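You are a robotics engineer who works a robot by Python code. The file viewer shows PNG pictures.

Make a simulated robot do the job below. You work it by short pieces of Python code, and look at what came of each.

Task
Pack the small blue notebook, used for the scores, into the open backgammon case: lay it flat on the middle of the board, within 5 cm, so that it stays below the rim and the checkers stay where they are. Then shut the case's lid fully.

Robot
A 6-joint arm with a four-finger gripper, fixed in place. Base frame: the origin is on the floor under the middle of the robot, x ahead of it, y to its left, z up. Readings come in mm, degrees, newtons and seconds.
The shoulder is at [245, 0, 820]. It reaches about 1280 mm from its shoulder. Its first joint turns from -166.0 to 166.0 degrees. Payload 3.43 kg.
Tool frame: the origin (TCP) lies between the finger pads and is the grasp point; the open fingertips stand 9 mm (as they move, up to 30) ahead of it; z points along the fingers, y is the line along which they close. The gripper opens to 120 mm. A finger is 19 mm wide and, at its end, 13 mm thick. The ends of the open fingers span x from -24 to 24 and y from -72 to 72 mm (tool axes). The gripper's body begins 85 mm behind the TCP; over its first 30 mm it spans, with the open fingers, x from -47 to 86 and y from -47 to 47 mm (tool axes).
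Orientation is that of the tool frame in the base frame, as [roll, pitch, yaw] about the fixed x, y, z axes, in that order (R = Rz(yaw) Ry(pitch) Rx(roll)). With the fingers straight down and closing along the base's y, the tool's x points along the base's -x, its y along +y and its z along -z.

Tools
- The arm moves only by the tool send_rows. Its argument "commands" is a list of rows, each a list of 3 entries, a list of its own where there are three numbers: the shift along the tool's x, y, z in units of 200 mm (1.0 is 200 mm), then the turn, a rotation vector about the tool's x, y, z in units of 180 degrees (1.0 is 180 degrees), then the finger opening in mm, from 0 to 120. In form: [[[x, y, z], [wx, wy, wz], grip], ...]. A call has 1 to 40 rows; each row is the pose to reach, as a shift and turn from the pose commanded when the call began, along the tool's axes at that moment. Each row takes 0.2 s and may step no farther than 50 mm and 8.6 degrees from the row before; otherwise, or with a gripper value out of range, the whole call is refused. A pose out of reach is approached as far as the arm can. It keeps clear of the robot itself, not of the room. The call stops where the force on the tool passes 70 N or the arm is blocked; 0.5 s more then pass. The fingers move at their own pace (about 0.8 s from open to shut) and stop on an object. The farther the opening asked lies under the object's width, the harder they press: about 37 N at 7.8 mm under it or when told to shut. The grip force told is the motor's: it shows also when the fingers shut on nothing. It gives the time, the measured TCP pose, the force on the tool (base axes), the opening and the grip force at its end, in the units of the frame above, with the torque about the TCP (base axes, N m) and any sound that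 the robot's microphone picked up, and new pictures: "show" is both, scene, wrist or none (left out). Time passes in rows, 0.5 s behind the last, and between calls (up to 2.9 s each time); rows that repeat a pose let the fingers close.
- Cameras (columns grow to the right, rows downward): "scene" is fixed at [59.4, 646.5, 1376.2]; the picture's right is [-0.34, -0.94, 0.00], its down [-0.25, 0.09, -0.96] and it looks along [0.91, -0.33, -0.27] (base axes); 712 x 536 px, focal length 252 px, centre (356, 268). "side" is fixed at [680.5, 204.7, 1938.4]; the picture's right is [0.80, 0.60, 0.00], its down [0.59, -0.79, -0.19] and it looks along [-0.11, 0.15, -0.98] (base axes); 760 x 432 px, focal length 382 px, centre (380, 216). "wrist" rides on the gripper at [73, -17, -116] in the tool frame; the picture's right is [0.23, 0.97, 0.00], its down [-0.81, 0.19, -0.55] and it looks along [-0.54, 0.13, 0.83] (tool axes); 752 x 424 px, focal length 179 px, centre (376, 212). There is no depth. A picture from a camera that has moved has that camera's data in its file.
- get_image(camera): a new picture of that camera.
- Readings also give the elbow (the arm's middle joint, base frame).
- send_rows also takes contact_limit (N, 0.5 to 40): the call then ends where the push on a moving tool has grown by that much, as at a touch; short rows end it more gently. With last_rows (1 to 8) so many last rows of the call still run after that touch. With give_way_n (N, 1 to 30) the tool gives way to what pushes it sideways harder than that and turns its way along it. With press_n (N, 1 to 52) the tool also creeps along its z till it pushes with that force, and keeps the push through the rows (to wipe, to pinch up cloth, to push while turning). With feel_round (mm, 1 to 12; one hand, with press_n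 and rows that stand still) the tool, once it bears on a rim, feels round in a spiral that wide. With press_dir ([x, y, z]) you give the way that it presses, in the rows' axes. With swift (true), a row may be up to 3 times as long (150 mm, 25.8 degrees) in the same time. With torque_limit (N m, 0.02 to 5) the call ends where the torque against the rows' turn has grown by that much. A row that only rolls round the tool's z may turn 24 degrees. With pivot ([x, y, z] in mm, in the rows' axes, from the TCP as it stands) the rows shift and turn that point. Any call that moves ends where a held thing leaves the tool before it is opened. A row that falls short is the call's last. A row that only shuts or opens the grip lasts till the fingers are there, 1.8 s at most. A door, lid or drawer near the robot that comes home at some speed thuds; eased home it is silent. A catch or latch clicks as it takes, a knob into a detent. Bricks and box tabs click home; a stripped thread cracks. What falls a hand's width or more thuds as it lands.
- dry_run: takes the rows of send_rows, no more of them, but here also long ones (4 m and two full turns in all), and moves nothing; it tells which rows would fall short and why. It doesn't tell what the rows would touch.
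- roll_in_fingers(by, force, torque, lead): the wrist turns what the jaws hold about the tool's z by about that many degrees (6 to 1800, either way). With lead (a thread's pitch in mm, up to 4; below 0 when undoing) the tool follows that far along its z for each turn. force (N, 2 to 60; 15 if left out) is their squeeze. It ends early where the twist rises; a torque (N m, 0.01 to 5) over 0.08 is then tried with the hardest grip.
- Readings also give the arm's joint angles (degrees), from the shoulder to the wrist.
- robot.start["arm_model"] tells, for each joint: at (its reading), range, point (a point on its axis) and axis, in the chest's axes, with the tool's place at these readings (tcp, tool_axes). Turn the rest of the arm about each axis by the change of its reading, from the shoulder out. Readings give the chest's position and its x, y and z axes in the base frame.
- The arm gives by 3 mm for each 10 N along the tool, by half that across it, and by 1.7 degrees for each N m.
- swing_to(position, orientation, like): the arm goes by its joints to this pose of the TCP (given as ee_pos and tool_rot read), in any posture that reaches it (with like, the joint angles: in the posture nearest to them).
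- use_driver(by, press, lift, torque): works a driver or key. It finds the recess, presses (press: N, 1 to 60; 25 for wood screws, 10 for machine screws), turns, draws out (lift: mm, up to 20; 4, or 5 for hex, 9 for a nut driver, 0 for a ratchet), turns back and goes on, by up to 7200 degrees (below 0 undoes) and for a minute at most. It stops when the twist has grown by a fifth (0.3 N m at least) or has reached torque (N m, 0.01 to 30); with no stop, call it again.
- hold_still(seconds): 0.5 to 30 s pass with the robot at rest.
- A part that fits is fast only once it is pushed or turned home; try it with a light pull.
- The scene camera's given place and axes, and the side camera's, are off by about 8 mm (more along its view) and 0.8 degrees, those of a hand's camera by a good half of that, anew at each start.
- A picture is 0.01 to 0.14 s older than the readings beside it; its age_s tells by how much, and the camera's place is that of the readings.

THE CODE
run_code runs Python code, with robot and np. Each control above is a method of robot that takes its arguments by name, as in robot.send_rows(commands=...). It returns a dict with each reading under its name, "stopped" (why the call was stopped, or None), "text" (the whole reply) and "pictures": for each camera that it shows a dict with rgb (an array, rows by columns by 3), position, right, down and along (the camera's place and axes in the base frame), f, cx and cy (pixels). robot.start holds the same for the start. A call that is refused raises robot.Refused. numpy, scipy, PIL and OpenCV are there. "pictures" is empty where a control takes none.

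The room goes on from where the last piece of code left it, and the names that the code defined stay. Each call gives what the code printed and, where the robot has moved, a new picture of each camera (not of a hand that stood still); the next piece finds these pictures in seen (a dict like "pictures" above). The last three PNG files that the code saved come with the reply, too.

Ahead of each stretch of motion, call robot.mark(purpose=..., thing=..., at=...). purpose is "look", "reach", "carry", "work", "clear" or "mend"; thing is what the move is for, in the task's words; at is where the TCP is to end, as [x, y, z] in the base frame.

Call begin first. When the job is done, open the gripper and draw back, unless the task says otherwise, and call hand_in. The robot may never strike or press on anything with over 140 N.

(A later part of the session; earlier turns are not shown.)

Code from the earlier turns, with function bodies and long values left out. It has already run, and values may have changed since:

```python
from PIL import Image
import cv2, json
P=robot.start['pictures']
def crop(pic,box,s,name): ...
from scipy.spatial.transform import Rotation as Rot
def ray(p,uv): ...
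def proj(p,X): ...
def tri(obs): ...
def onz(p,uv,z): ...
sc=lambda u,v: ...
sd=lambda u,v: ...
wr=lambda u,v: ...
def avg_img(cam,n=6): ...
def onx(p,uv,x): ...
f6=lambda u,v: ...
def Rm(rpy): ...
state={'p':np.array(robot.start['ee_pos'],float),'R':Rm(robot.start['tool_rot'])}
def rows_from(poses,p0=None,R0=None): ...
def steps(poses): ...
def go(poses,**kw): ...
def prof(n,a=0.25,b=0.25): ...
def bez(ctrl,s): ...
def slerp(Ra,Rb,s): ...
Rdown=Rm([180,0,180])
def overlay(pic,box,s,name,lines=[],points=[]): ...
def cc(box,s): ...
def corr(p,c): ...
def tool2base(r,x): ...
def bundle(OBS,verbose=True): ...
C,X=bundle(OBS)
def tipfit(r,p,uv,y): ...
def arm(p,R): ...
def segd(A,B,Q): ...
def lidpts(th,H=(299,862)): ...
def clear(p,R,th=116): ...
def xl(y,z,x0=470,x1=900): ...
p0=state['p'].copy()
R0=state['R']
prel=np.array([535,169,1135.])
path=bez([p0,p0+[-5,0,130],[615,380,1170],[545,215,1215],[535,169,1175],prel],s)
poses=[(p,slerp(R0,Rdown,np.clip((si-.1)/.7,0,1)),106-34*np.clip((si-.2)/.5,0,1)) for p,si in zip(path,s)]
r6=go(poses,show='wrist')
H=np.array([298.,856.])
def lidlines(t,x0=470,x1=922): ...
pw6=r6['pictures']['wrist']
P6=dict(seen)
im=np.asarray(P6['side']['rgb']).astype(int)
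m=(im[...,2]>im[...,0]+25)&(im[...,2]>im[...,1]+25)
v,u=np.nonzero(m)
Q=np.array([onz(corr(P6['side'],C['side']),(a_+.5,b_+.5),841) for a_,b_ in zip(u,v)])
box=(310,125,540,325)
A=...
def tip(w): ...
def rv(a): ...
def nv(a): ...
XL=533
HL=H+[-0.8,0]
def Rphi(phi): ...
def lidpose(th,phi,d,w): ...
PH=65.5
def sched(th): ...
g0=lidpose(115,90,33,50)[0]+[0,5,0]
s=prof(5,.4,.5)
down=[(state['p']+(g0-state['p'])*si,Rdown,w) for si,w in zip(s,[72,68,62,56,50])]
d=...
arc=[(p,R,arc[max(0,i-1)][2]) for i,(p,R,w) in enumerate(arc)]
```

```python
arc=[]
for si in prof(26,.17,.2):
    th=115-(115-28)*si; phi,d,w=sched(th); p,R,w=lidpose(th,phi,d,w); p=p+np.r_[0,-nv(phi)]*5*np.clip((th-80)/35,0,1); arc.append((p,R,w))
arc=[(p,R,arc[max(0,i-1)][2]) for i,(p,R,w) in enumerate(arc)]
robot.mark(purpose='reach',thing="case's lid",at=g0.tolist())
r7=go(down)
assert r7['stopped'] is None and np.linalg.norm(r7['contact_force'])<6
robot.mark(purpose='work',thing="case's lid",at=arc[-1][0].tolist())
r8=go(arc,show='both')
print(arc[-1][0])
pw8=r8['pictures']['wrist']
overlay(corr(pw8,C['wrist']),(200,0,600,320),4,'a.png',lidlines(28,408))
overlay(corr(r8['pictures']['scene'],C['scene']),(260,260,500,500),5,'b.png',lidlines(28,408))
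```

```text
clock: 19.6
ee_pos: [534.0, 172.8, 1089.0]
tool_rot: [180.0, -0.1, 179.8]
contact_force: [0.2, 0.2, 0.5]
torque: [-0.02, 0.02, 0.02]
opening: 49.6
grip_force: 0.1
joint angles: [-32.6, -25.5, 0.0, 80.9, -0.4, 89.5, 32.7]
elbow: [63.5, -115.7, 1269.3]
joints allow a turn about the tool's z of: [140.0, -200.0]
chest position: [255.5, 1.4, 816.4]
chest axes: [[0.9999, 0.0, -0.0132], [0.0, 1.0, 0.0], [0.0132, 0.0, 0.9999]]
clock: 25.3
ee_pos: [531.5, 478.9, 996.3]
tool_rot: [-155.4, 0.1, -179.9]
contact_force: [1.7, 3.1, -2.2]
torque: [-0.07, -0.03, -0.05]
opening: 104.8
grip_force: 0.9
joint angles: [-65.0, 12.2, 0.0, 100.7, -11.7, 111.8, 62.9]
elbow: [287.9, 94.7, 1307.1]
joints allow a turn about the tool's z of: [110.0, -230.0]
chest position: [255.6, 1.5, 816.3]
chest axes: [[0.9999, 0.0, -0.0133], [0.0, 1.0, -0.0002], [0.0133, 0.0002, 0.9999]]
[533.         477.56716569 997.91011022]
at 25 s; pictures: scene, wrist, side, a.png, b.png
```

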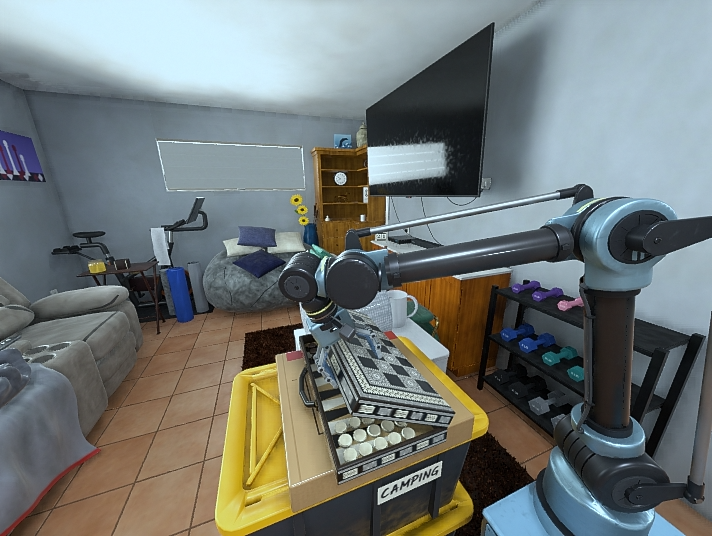

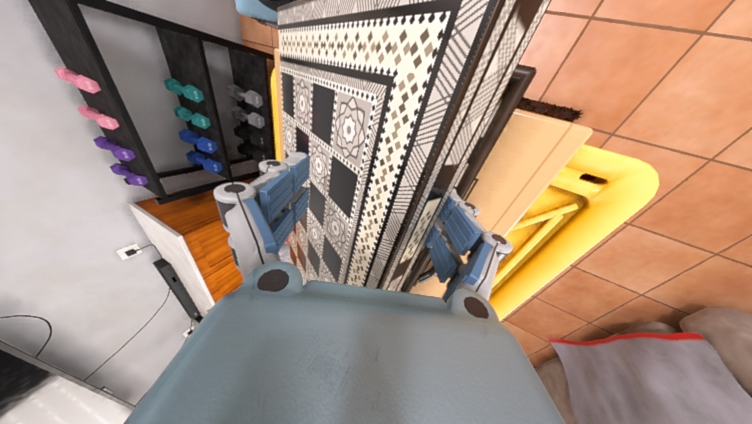

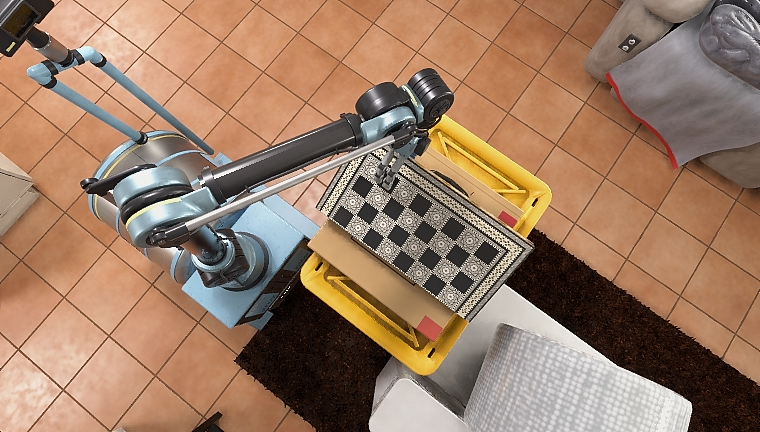

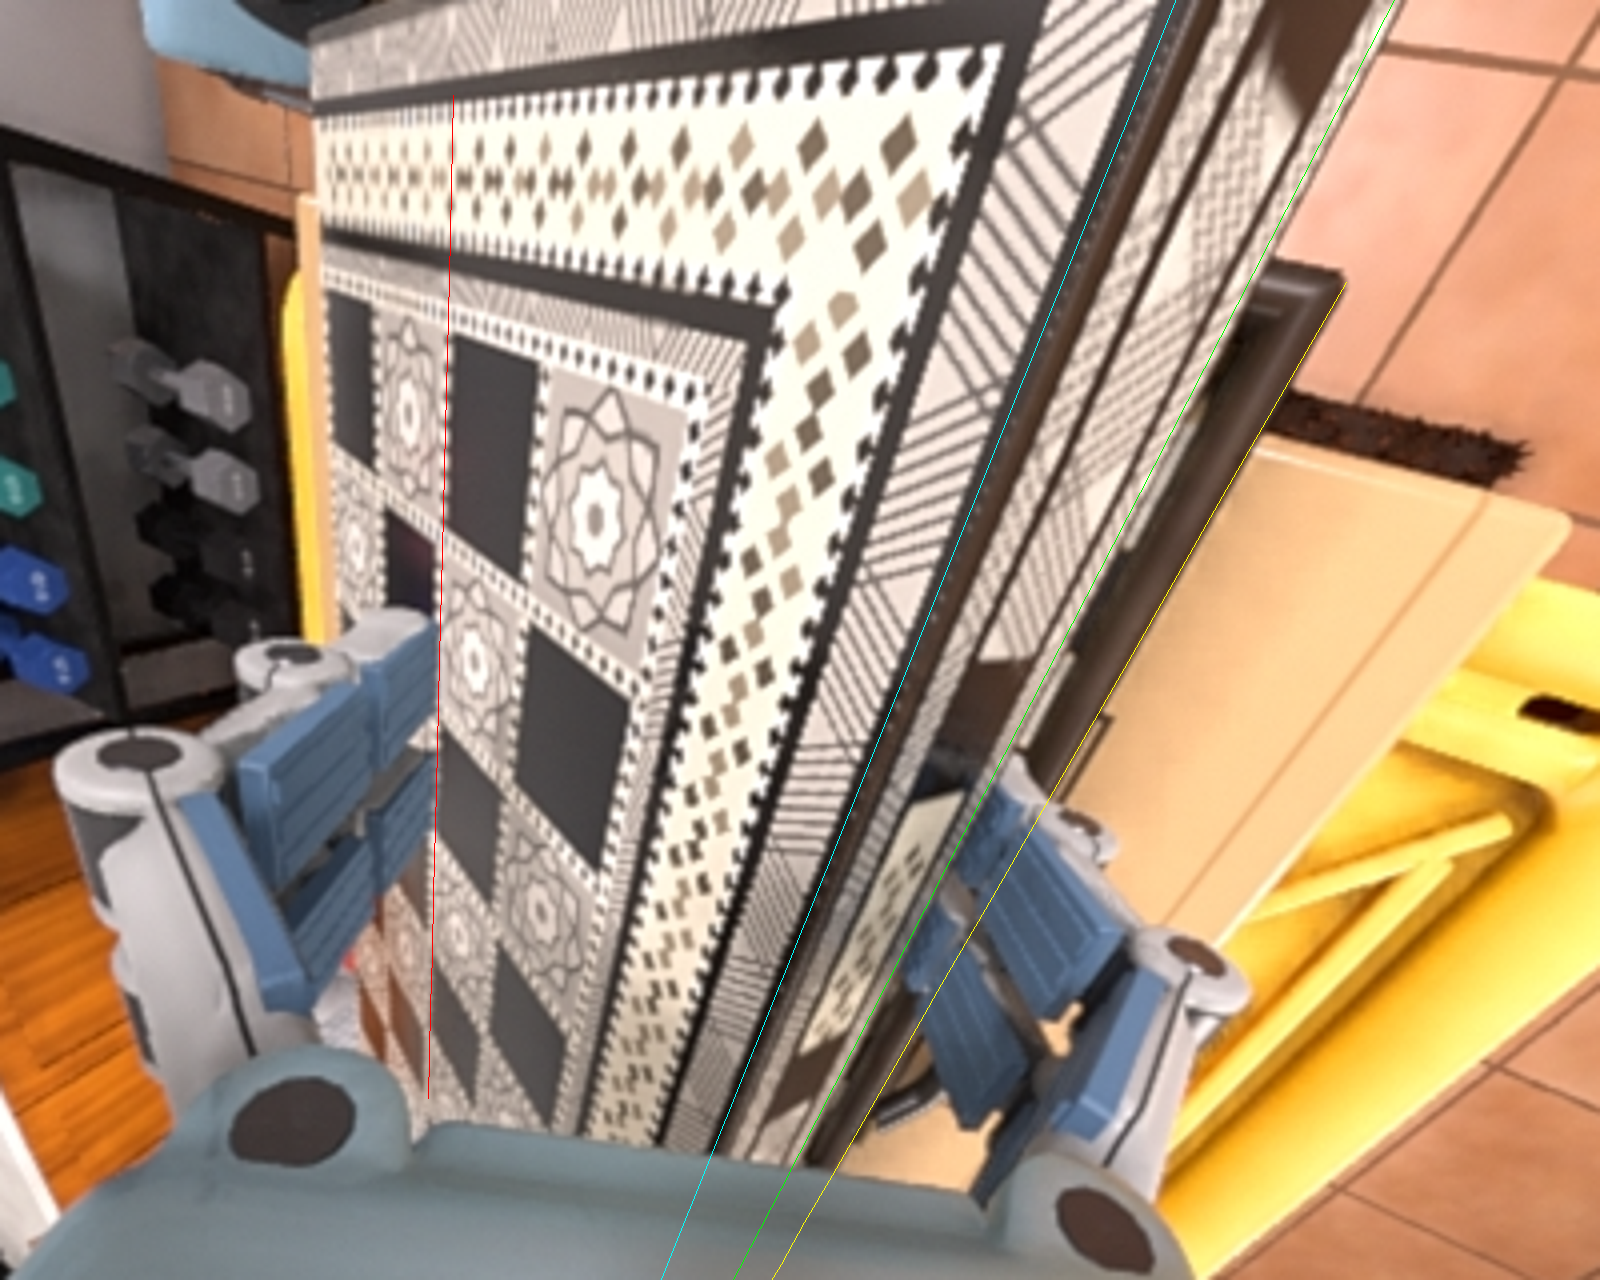

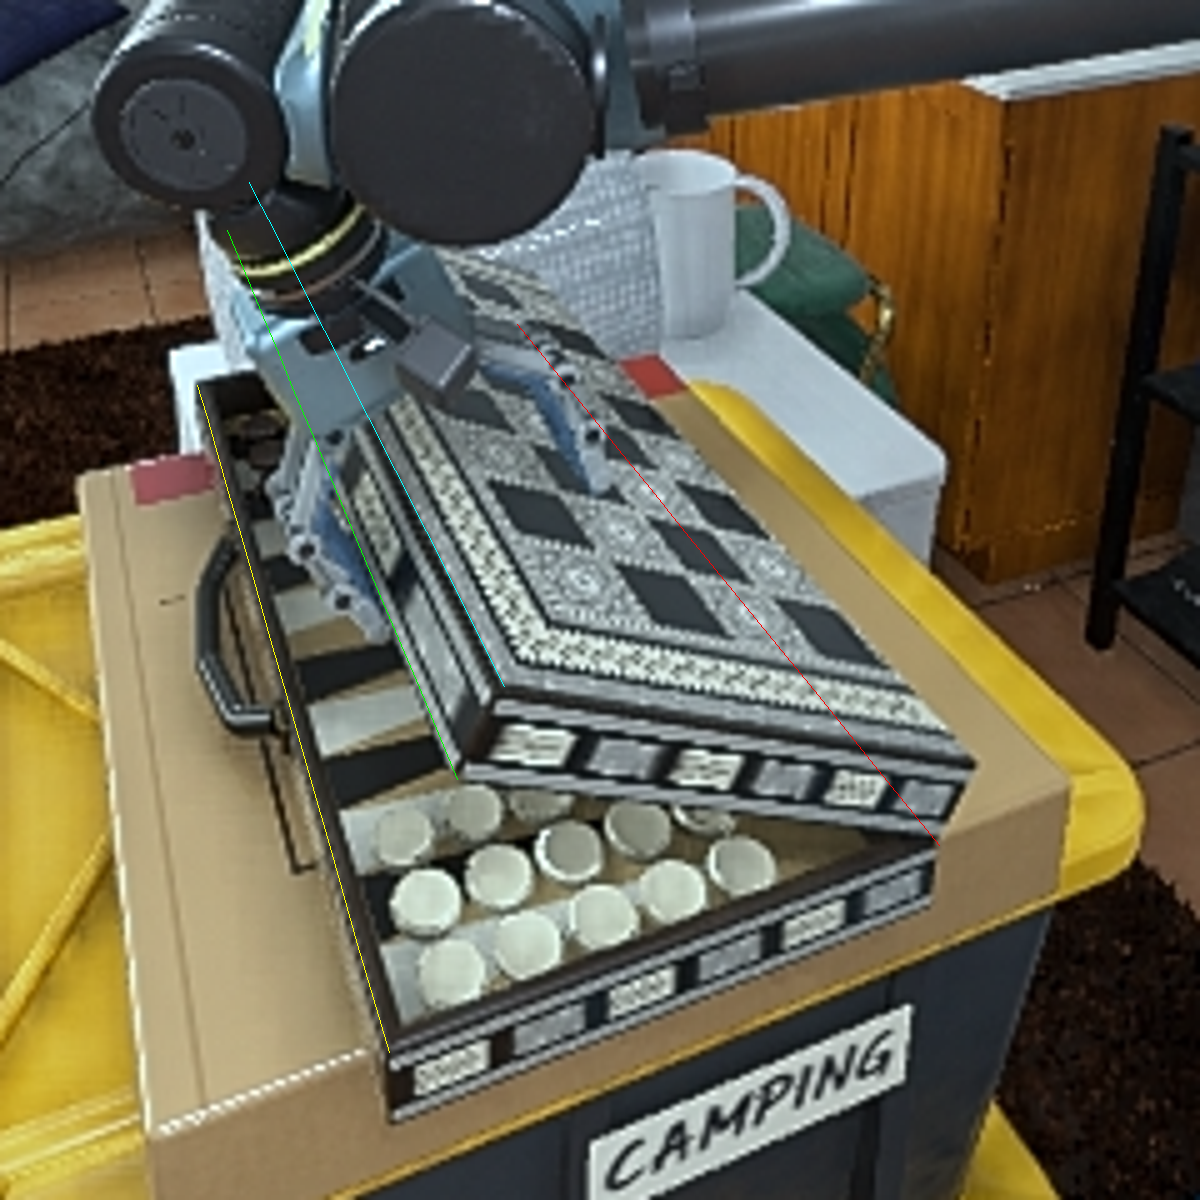

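```python
W=104.8
def tippose(Pt): 
    q=np.array(Pt)+tip(W)*rv(PH)+W/2*nv(PH); return (np.array([state['p'][0],*q]),state['R'],106)
T=[HL+260*rv(t)-np.interp(t,[4,13,28],[13,16,17.5])*rv(PH) for t in (27.3,25.6,23.2,20.5,17.8,15.1,12.5,10.2,8.2,6.5,5.1,4)]
T+=[(552.2,860.4),(553.4,859.2),(554.8,858.4),(556.2,857.9),(557.7,857.5),(559.7,857.2),(562.5,857)]
poses=[tippose(t) for t in T]
print(np.round(T,1),steps(poses))
d=robot.dry_run(commands=rows_from(poses))['text'];print(d); assert 'every row' in d
robot.mark(purpose='work',thing="case's lid",at=poses[-1][0].tolist())
r9=go(poses,show='both'); print(poses[-1][0])
overlay(corr(r9['pictures']['wrist'],C['wrist']),(200,0,600,320),4,'a.png',lidlines(0,408))
crop(r9['pictures']['scene'],(260,290,500,500),5,'b.png')
```

```text
[[521.  959.4]
 [524.5 952.6]
 [529.1 942.9]
 [533.8 931.8]
 [537.9 920.5]
 [541.5 909. ]
 [544.5 897.9]
 [546.8 888.3]
 [548.6 880. ]
 [549.8 872.8]
 [550.6 866.9]
 [551.2 862.3]
 [552.2 860.4]
 [553.4 859.2]
 [554.8 858.4]
 [556.2 857.9]
 [557.7 857.5]
 [559.7 857.2]
 [562.5 857. ]] ([1.4, 7.6, 10.7, 12.1, 12.1, 12.0, 11.5, 9.8, 8.5, 7.2, 6.0, 4.7, 2.2, 1.7, 1.6, 1.5, 1.6, 2.0, 2.8], [0.0, 0.0, 0.0, 0.0, 0.0, 0.0, 0.0, 0.0, 0.0, 0.0, 0.0, 0.0, 0.0, 0.0, 0.0, 0.0, 0.0, 0.0, 0.0])
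every row is in reach
clock: 29.6
ee_pos: [530.9, 519.3, 895.5]
tool_rot: [-155.5, 0.1, -179.8]
contact_force: [-0.1, 0.5, -0.2]
torque: [-0.03, -0.02, -0.02]
opening: 104.2
grip_force: 0.1
joint angles: [-66.5, 19.7, 0.0, 111.9, -11.1, 112.0, 64.4]
elbow: [309.9, 153.7, 1288.4]
joints allow a turn about the tool's z of: [110.0, -230.0]
chest position: [255.6, 1.5, 816.4]
chest axes: [[0.9999, 0.0, -0.0133], [0.0, 1.0, -0.0001], [0.0133, 0.0001, 0.9999]]
heard: thud
[531.5        521.81065427 894.07384077]
at 30 s; pictures: scene, wrist, side, a.png, b.png
```

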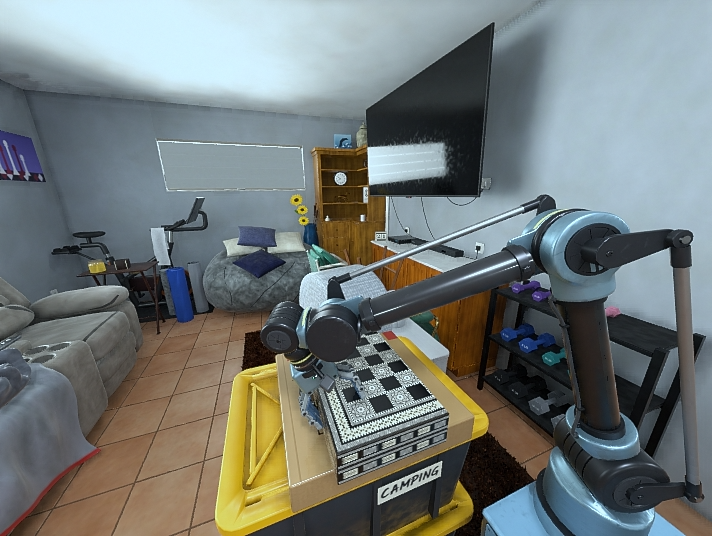

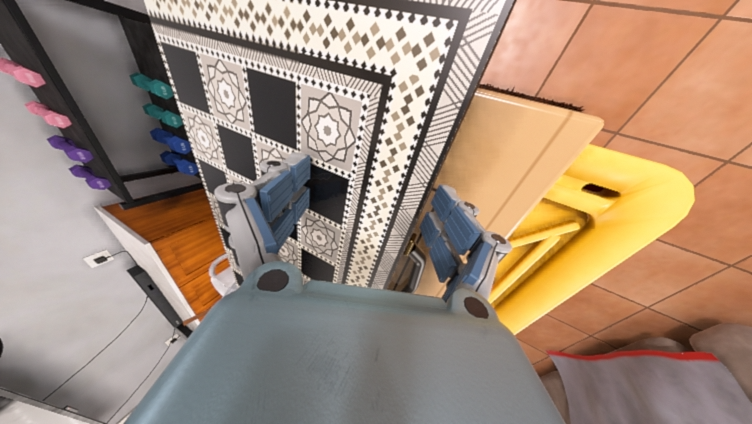

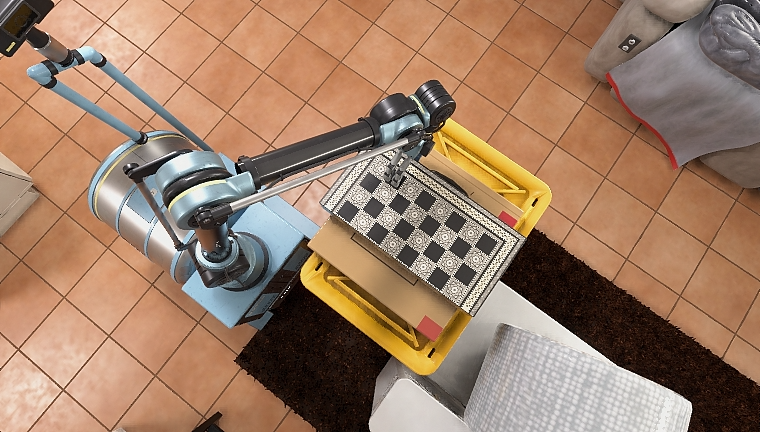

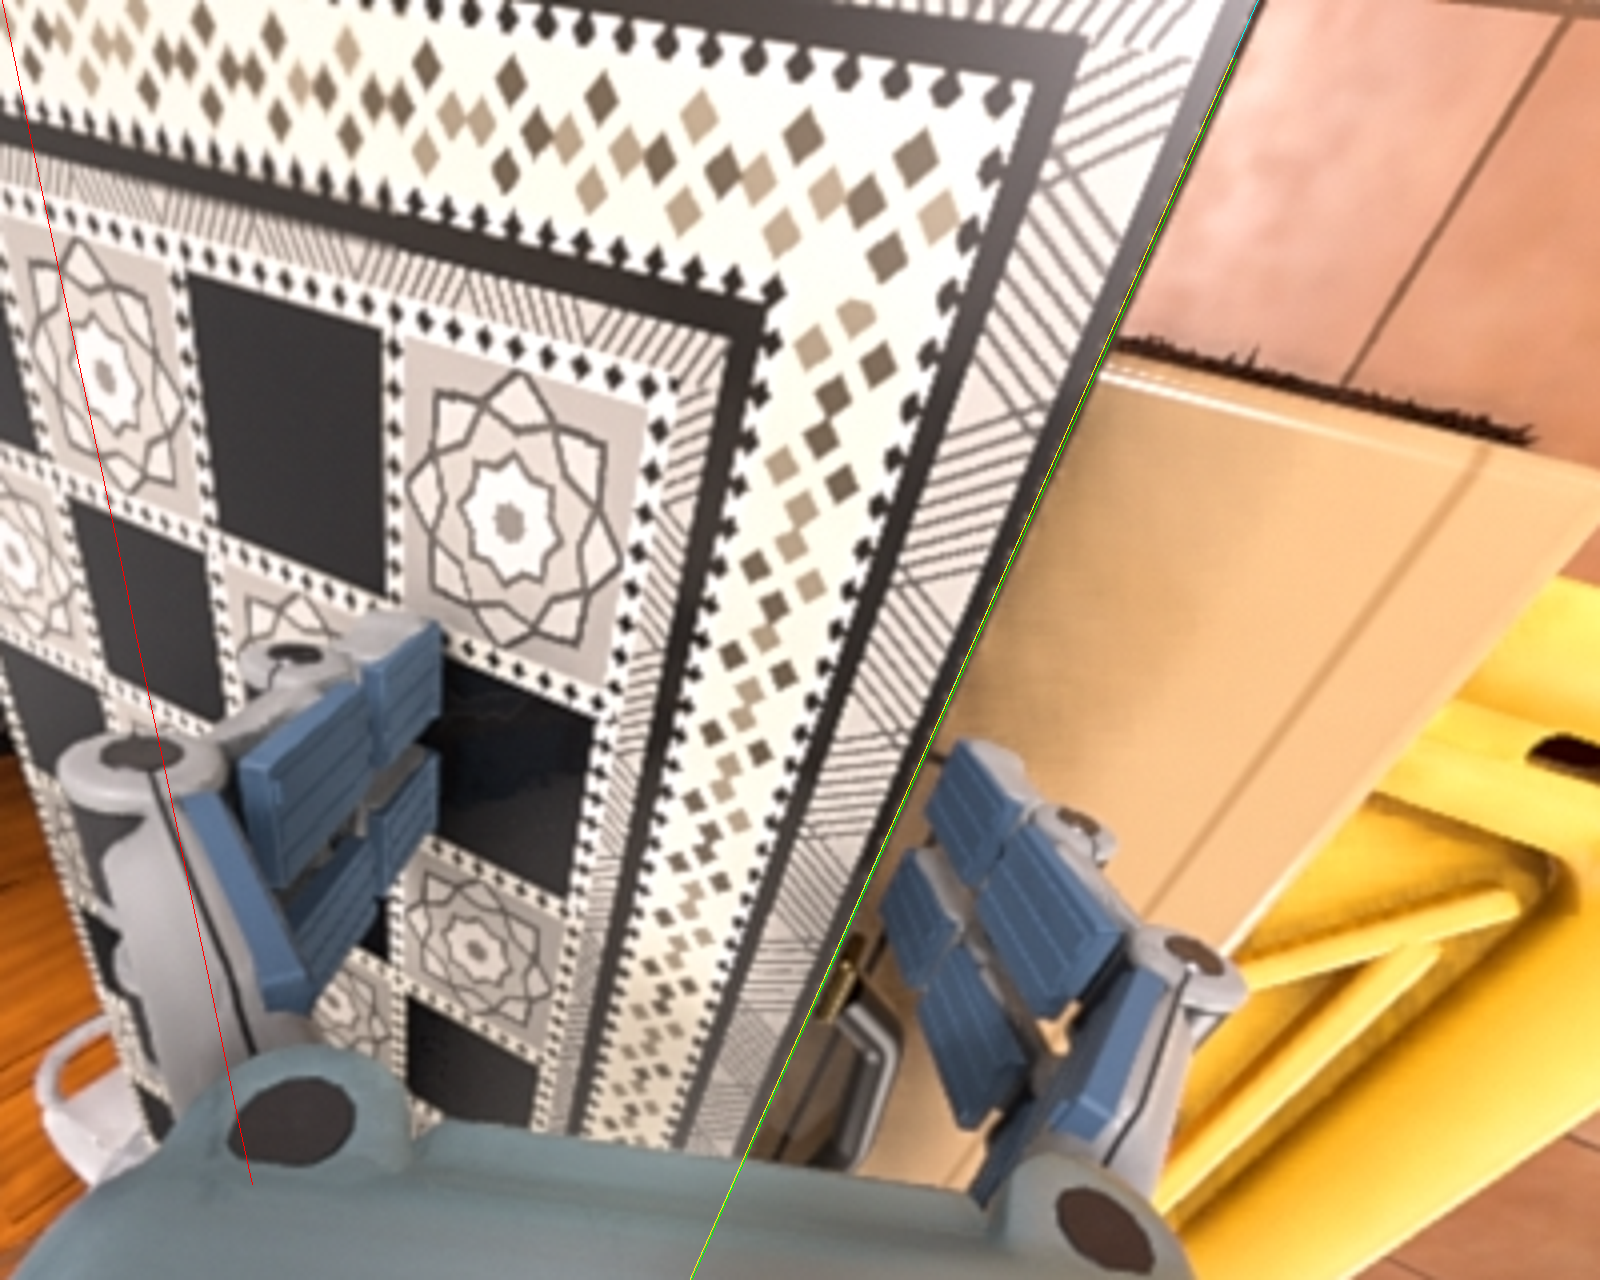

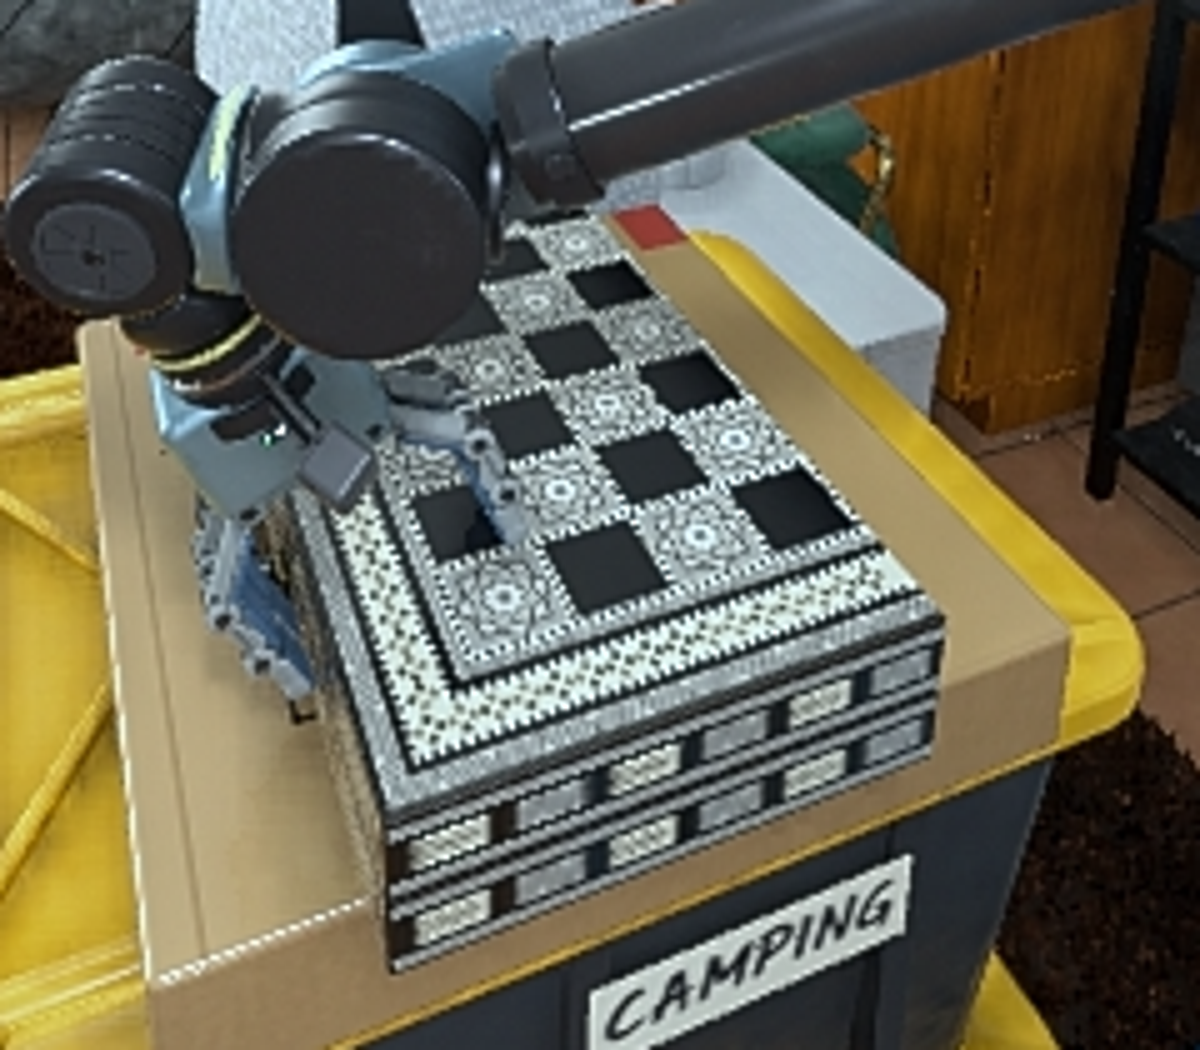

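```python
ps=corr(seen['scene'],C['scene'])
ys=np.arange(570,285,-.25); zs=np.arange(910,800,-.25)
Y,Z=np.meshgrid(ys,zs); Pw=np.stack([np.full_like(Y,408),Y,Z],-1)-ps['position']
zz=Pw@ps['along']; U=ps['cx']+ps['f']*(Pw@ps['right'])/zz-.5; V=ps['cy']+ps['f']*(Pw@ps['down'])/zz-.5
rect=cv2.remap(np.asarray(ps['rgb']).astype(np.uint8),U.astype(np.float32),V.astype(np.float32),cv2.INTER_CUBIC)
Image.fromarray(rect).save('a.png')
```

```text
at 30 s; pictures: a.png
```

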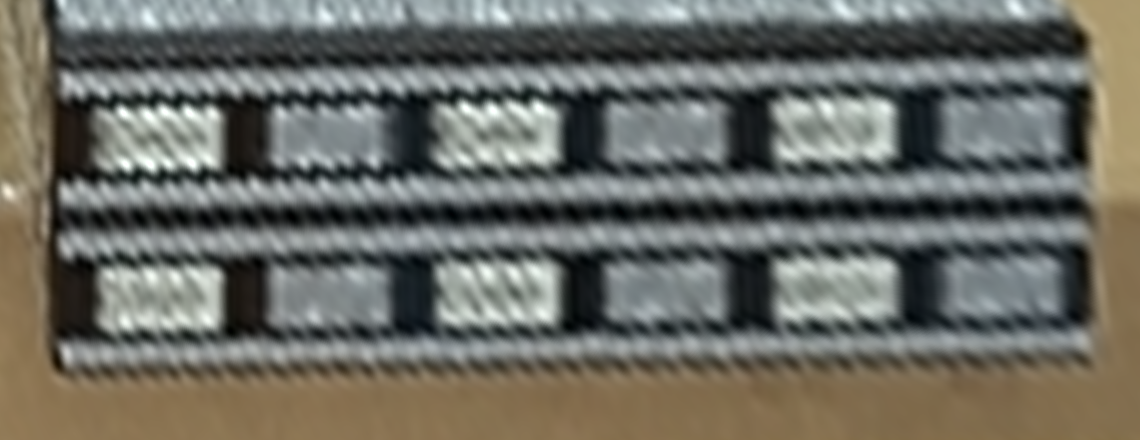

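```python
p0=state['p'].copy(); R0=state['R']; end=p0+np.array([0,55,170.])
s=prof(8,.35,.35)
path=bez([p0,p0-80*R0.apply([0,0,1]),end],s)
poses=[(p,R0,min(120,106+40*si)) for p,si in zip(path,s)]
d=robot.dry_run(commands=rows_from(poses))['text'];print(d); assert 'every row' in d
robot.mark(purpose='clear',thing="case's lid",at=end.tolist())
r10=go(poses,show='both')
box=(200,250,510,536)
A=[Image.fromarray(np.asarray(p['scene']['rgb']).astype(np.uint8)).crop(box).resize((775,715),Image.BICUBIC) for p in (P,r10['pictures'])]
Image.fromarray(np.hstack(A)).save('a.png')
```

```text
every row is in reach
clock: 31.7
ee_pos: [531.8, 576.1, 1066.9]
tool_rot: [-155.5, 0.0, -179.9]
contact_force: [-0.1, 0.2, -0.2]
torque: [-0.01, 0.04, -0.01]
opening: 118.5
grip_force: 0.1
joint angles: [-68.3, 22.0, 0.0, 88.4, -10.2, 112.4, 66.3]
elbow: [312.7, 173.0, 1278.6]
joints allow a turn about the tool's z of: [100.0, -230.0]
chest position: [255.6, 1.4, 816.4]
chest axes: [[0.9999, 0.0, -0.0133], [0.0, 1.0, 0.0], [0.0133, 0.0, 0.9999]]
at 32 s; pictures: scene, wrist, side, a.png
```

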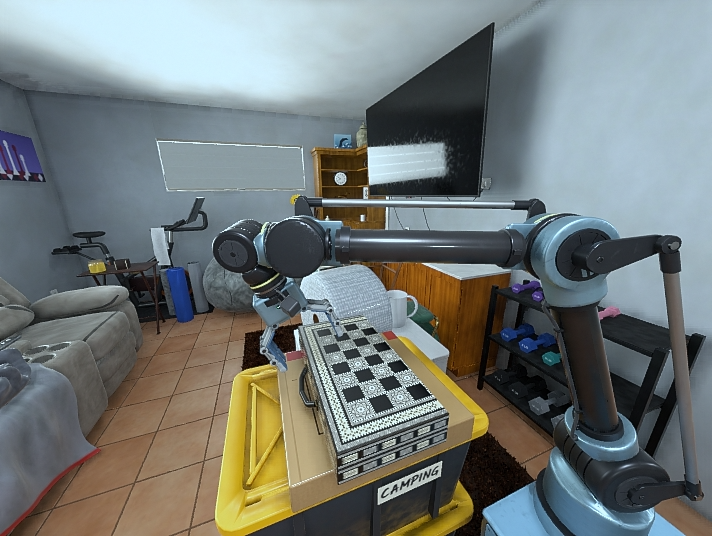

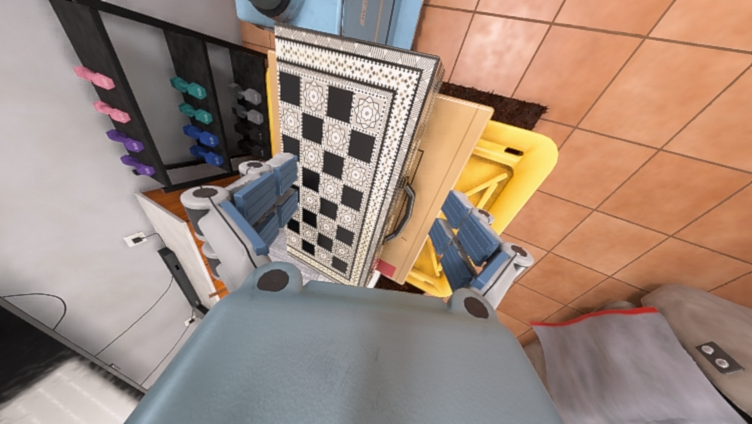

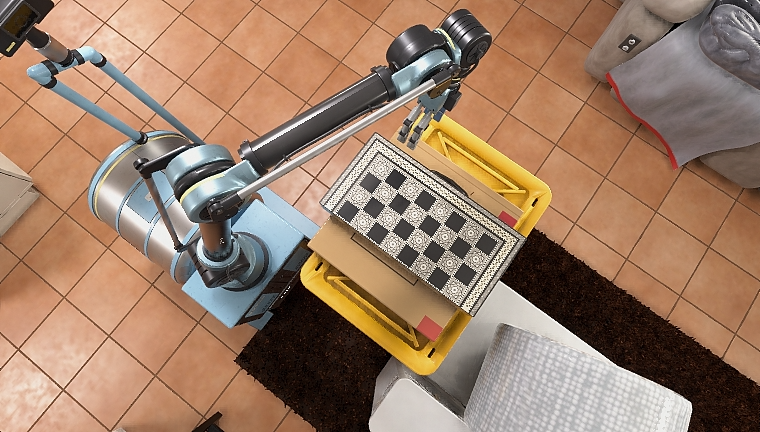

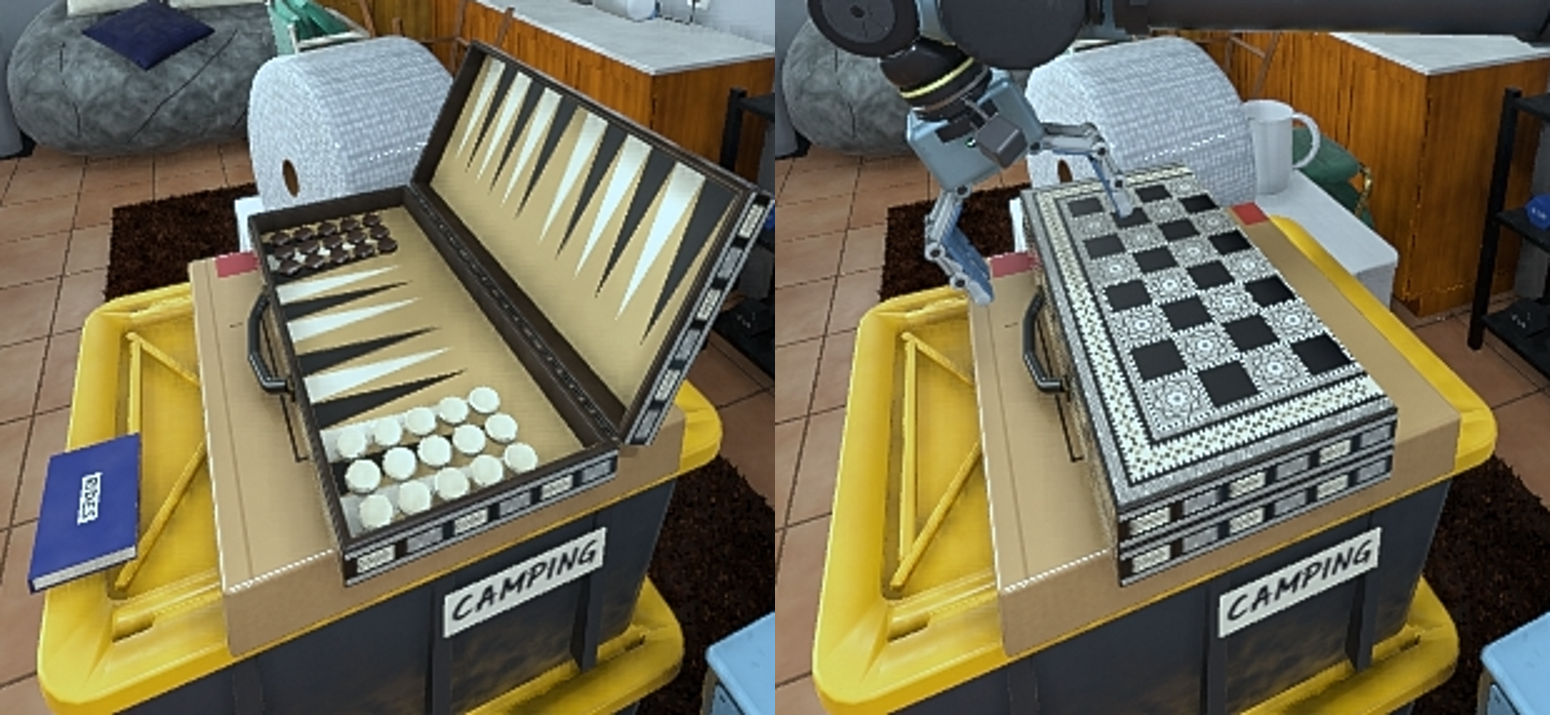

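Request:
hand_in()

```text
Handed in.
```

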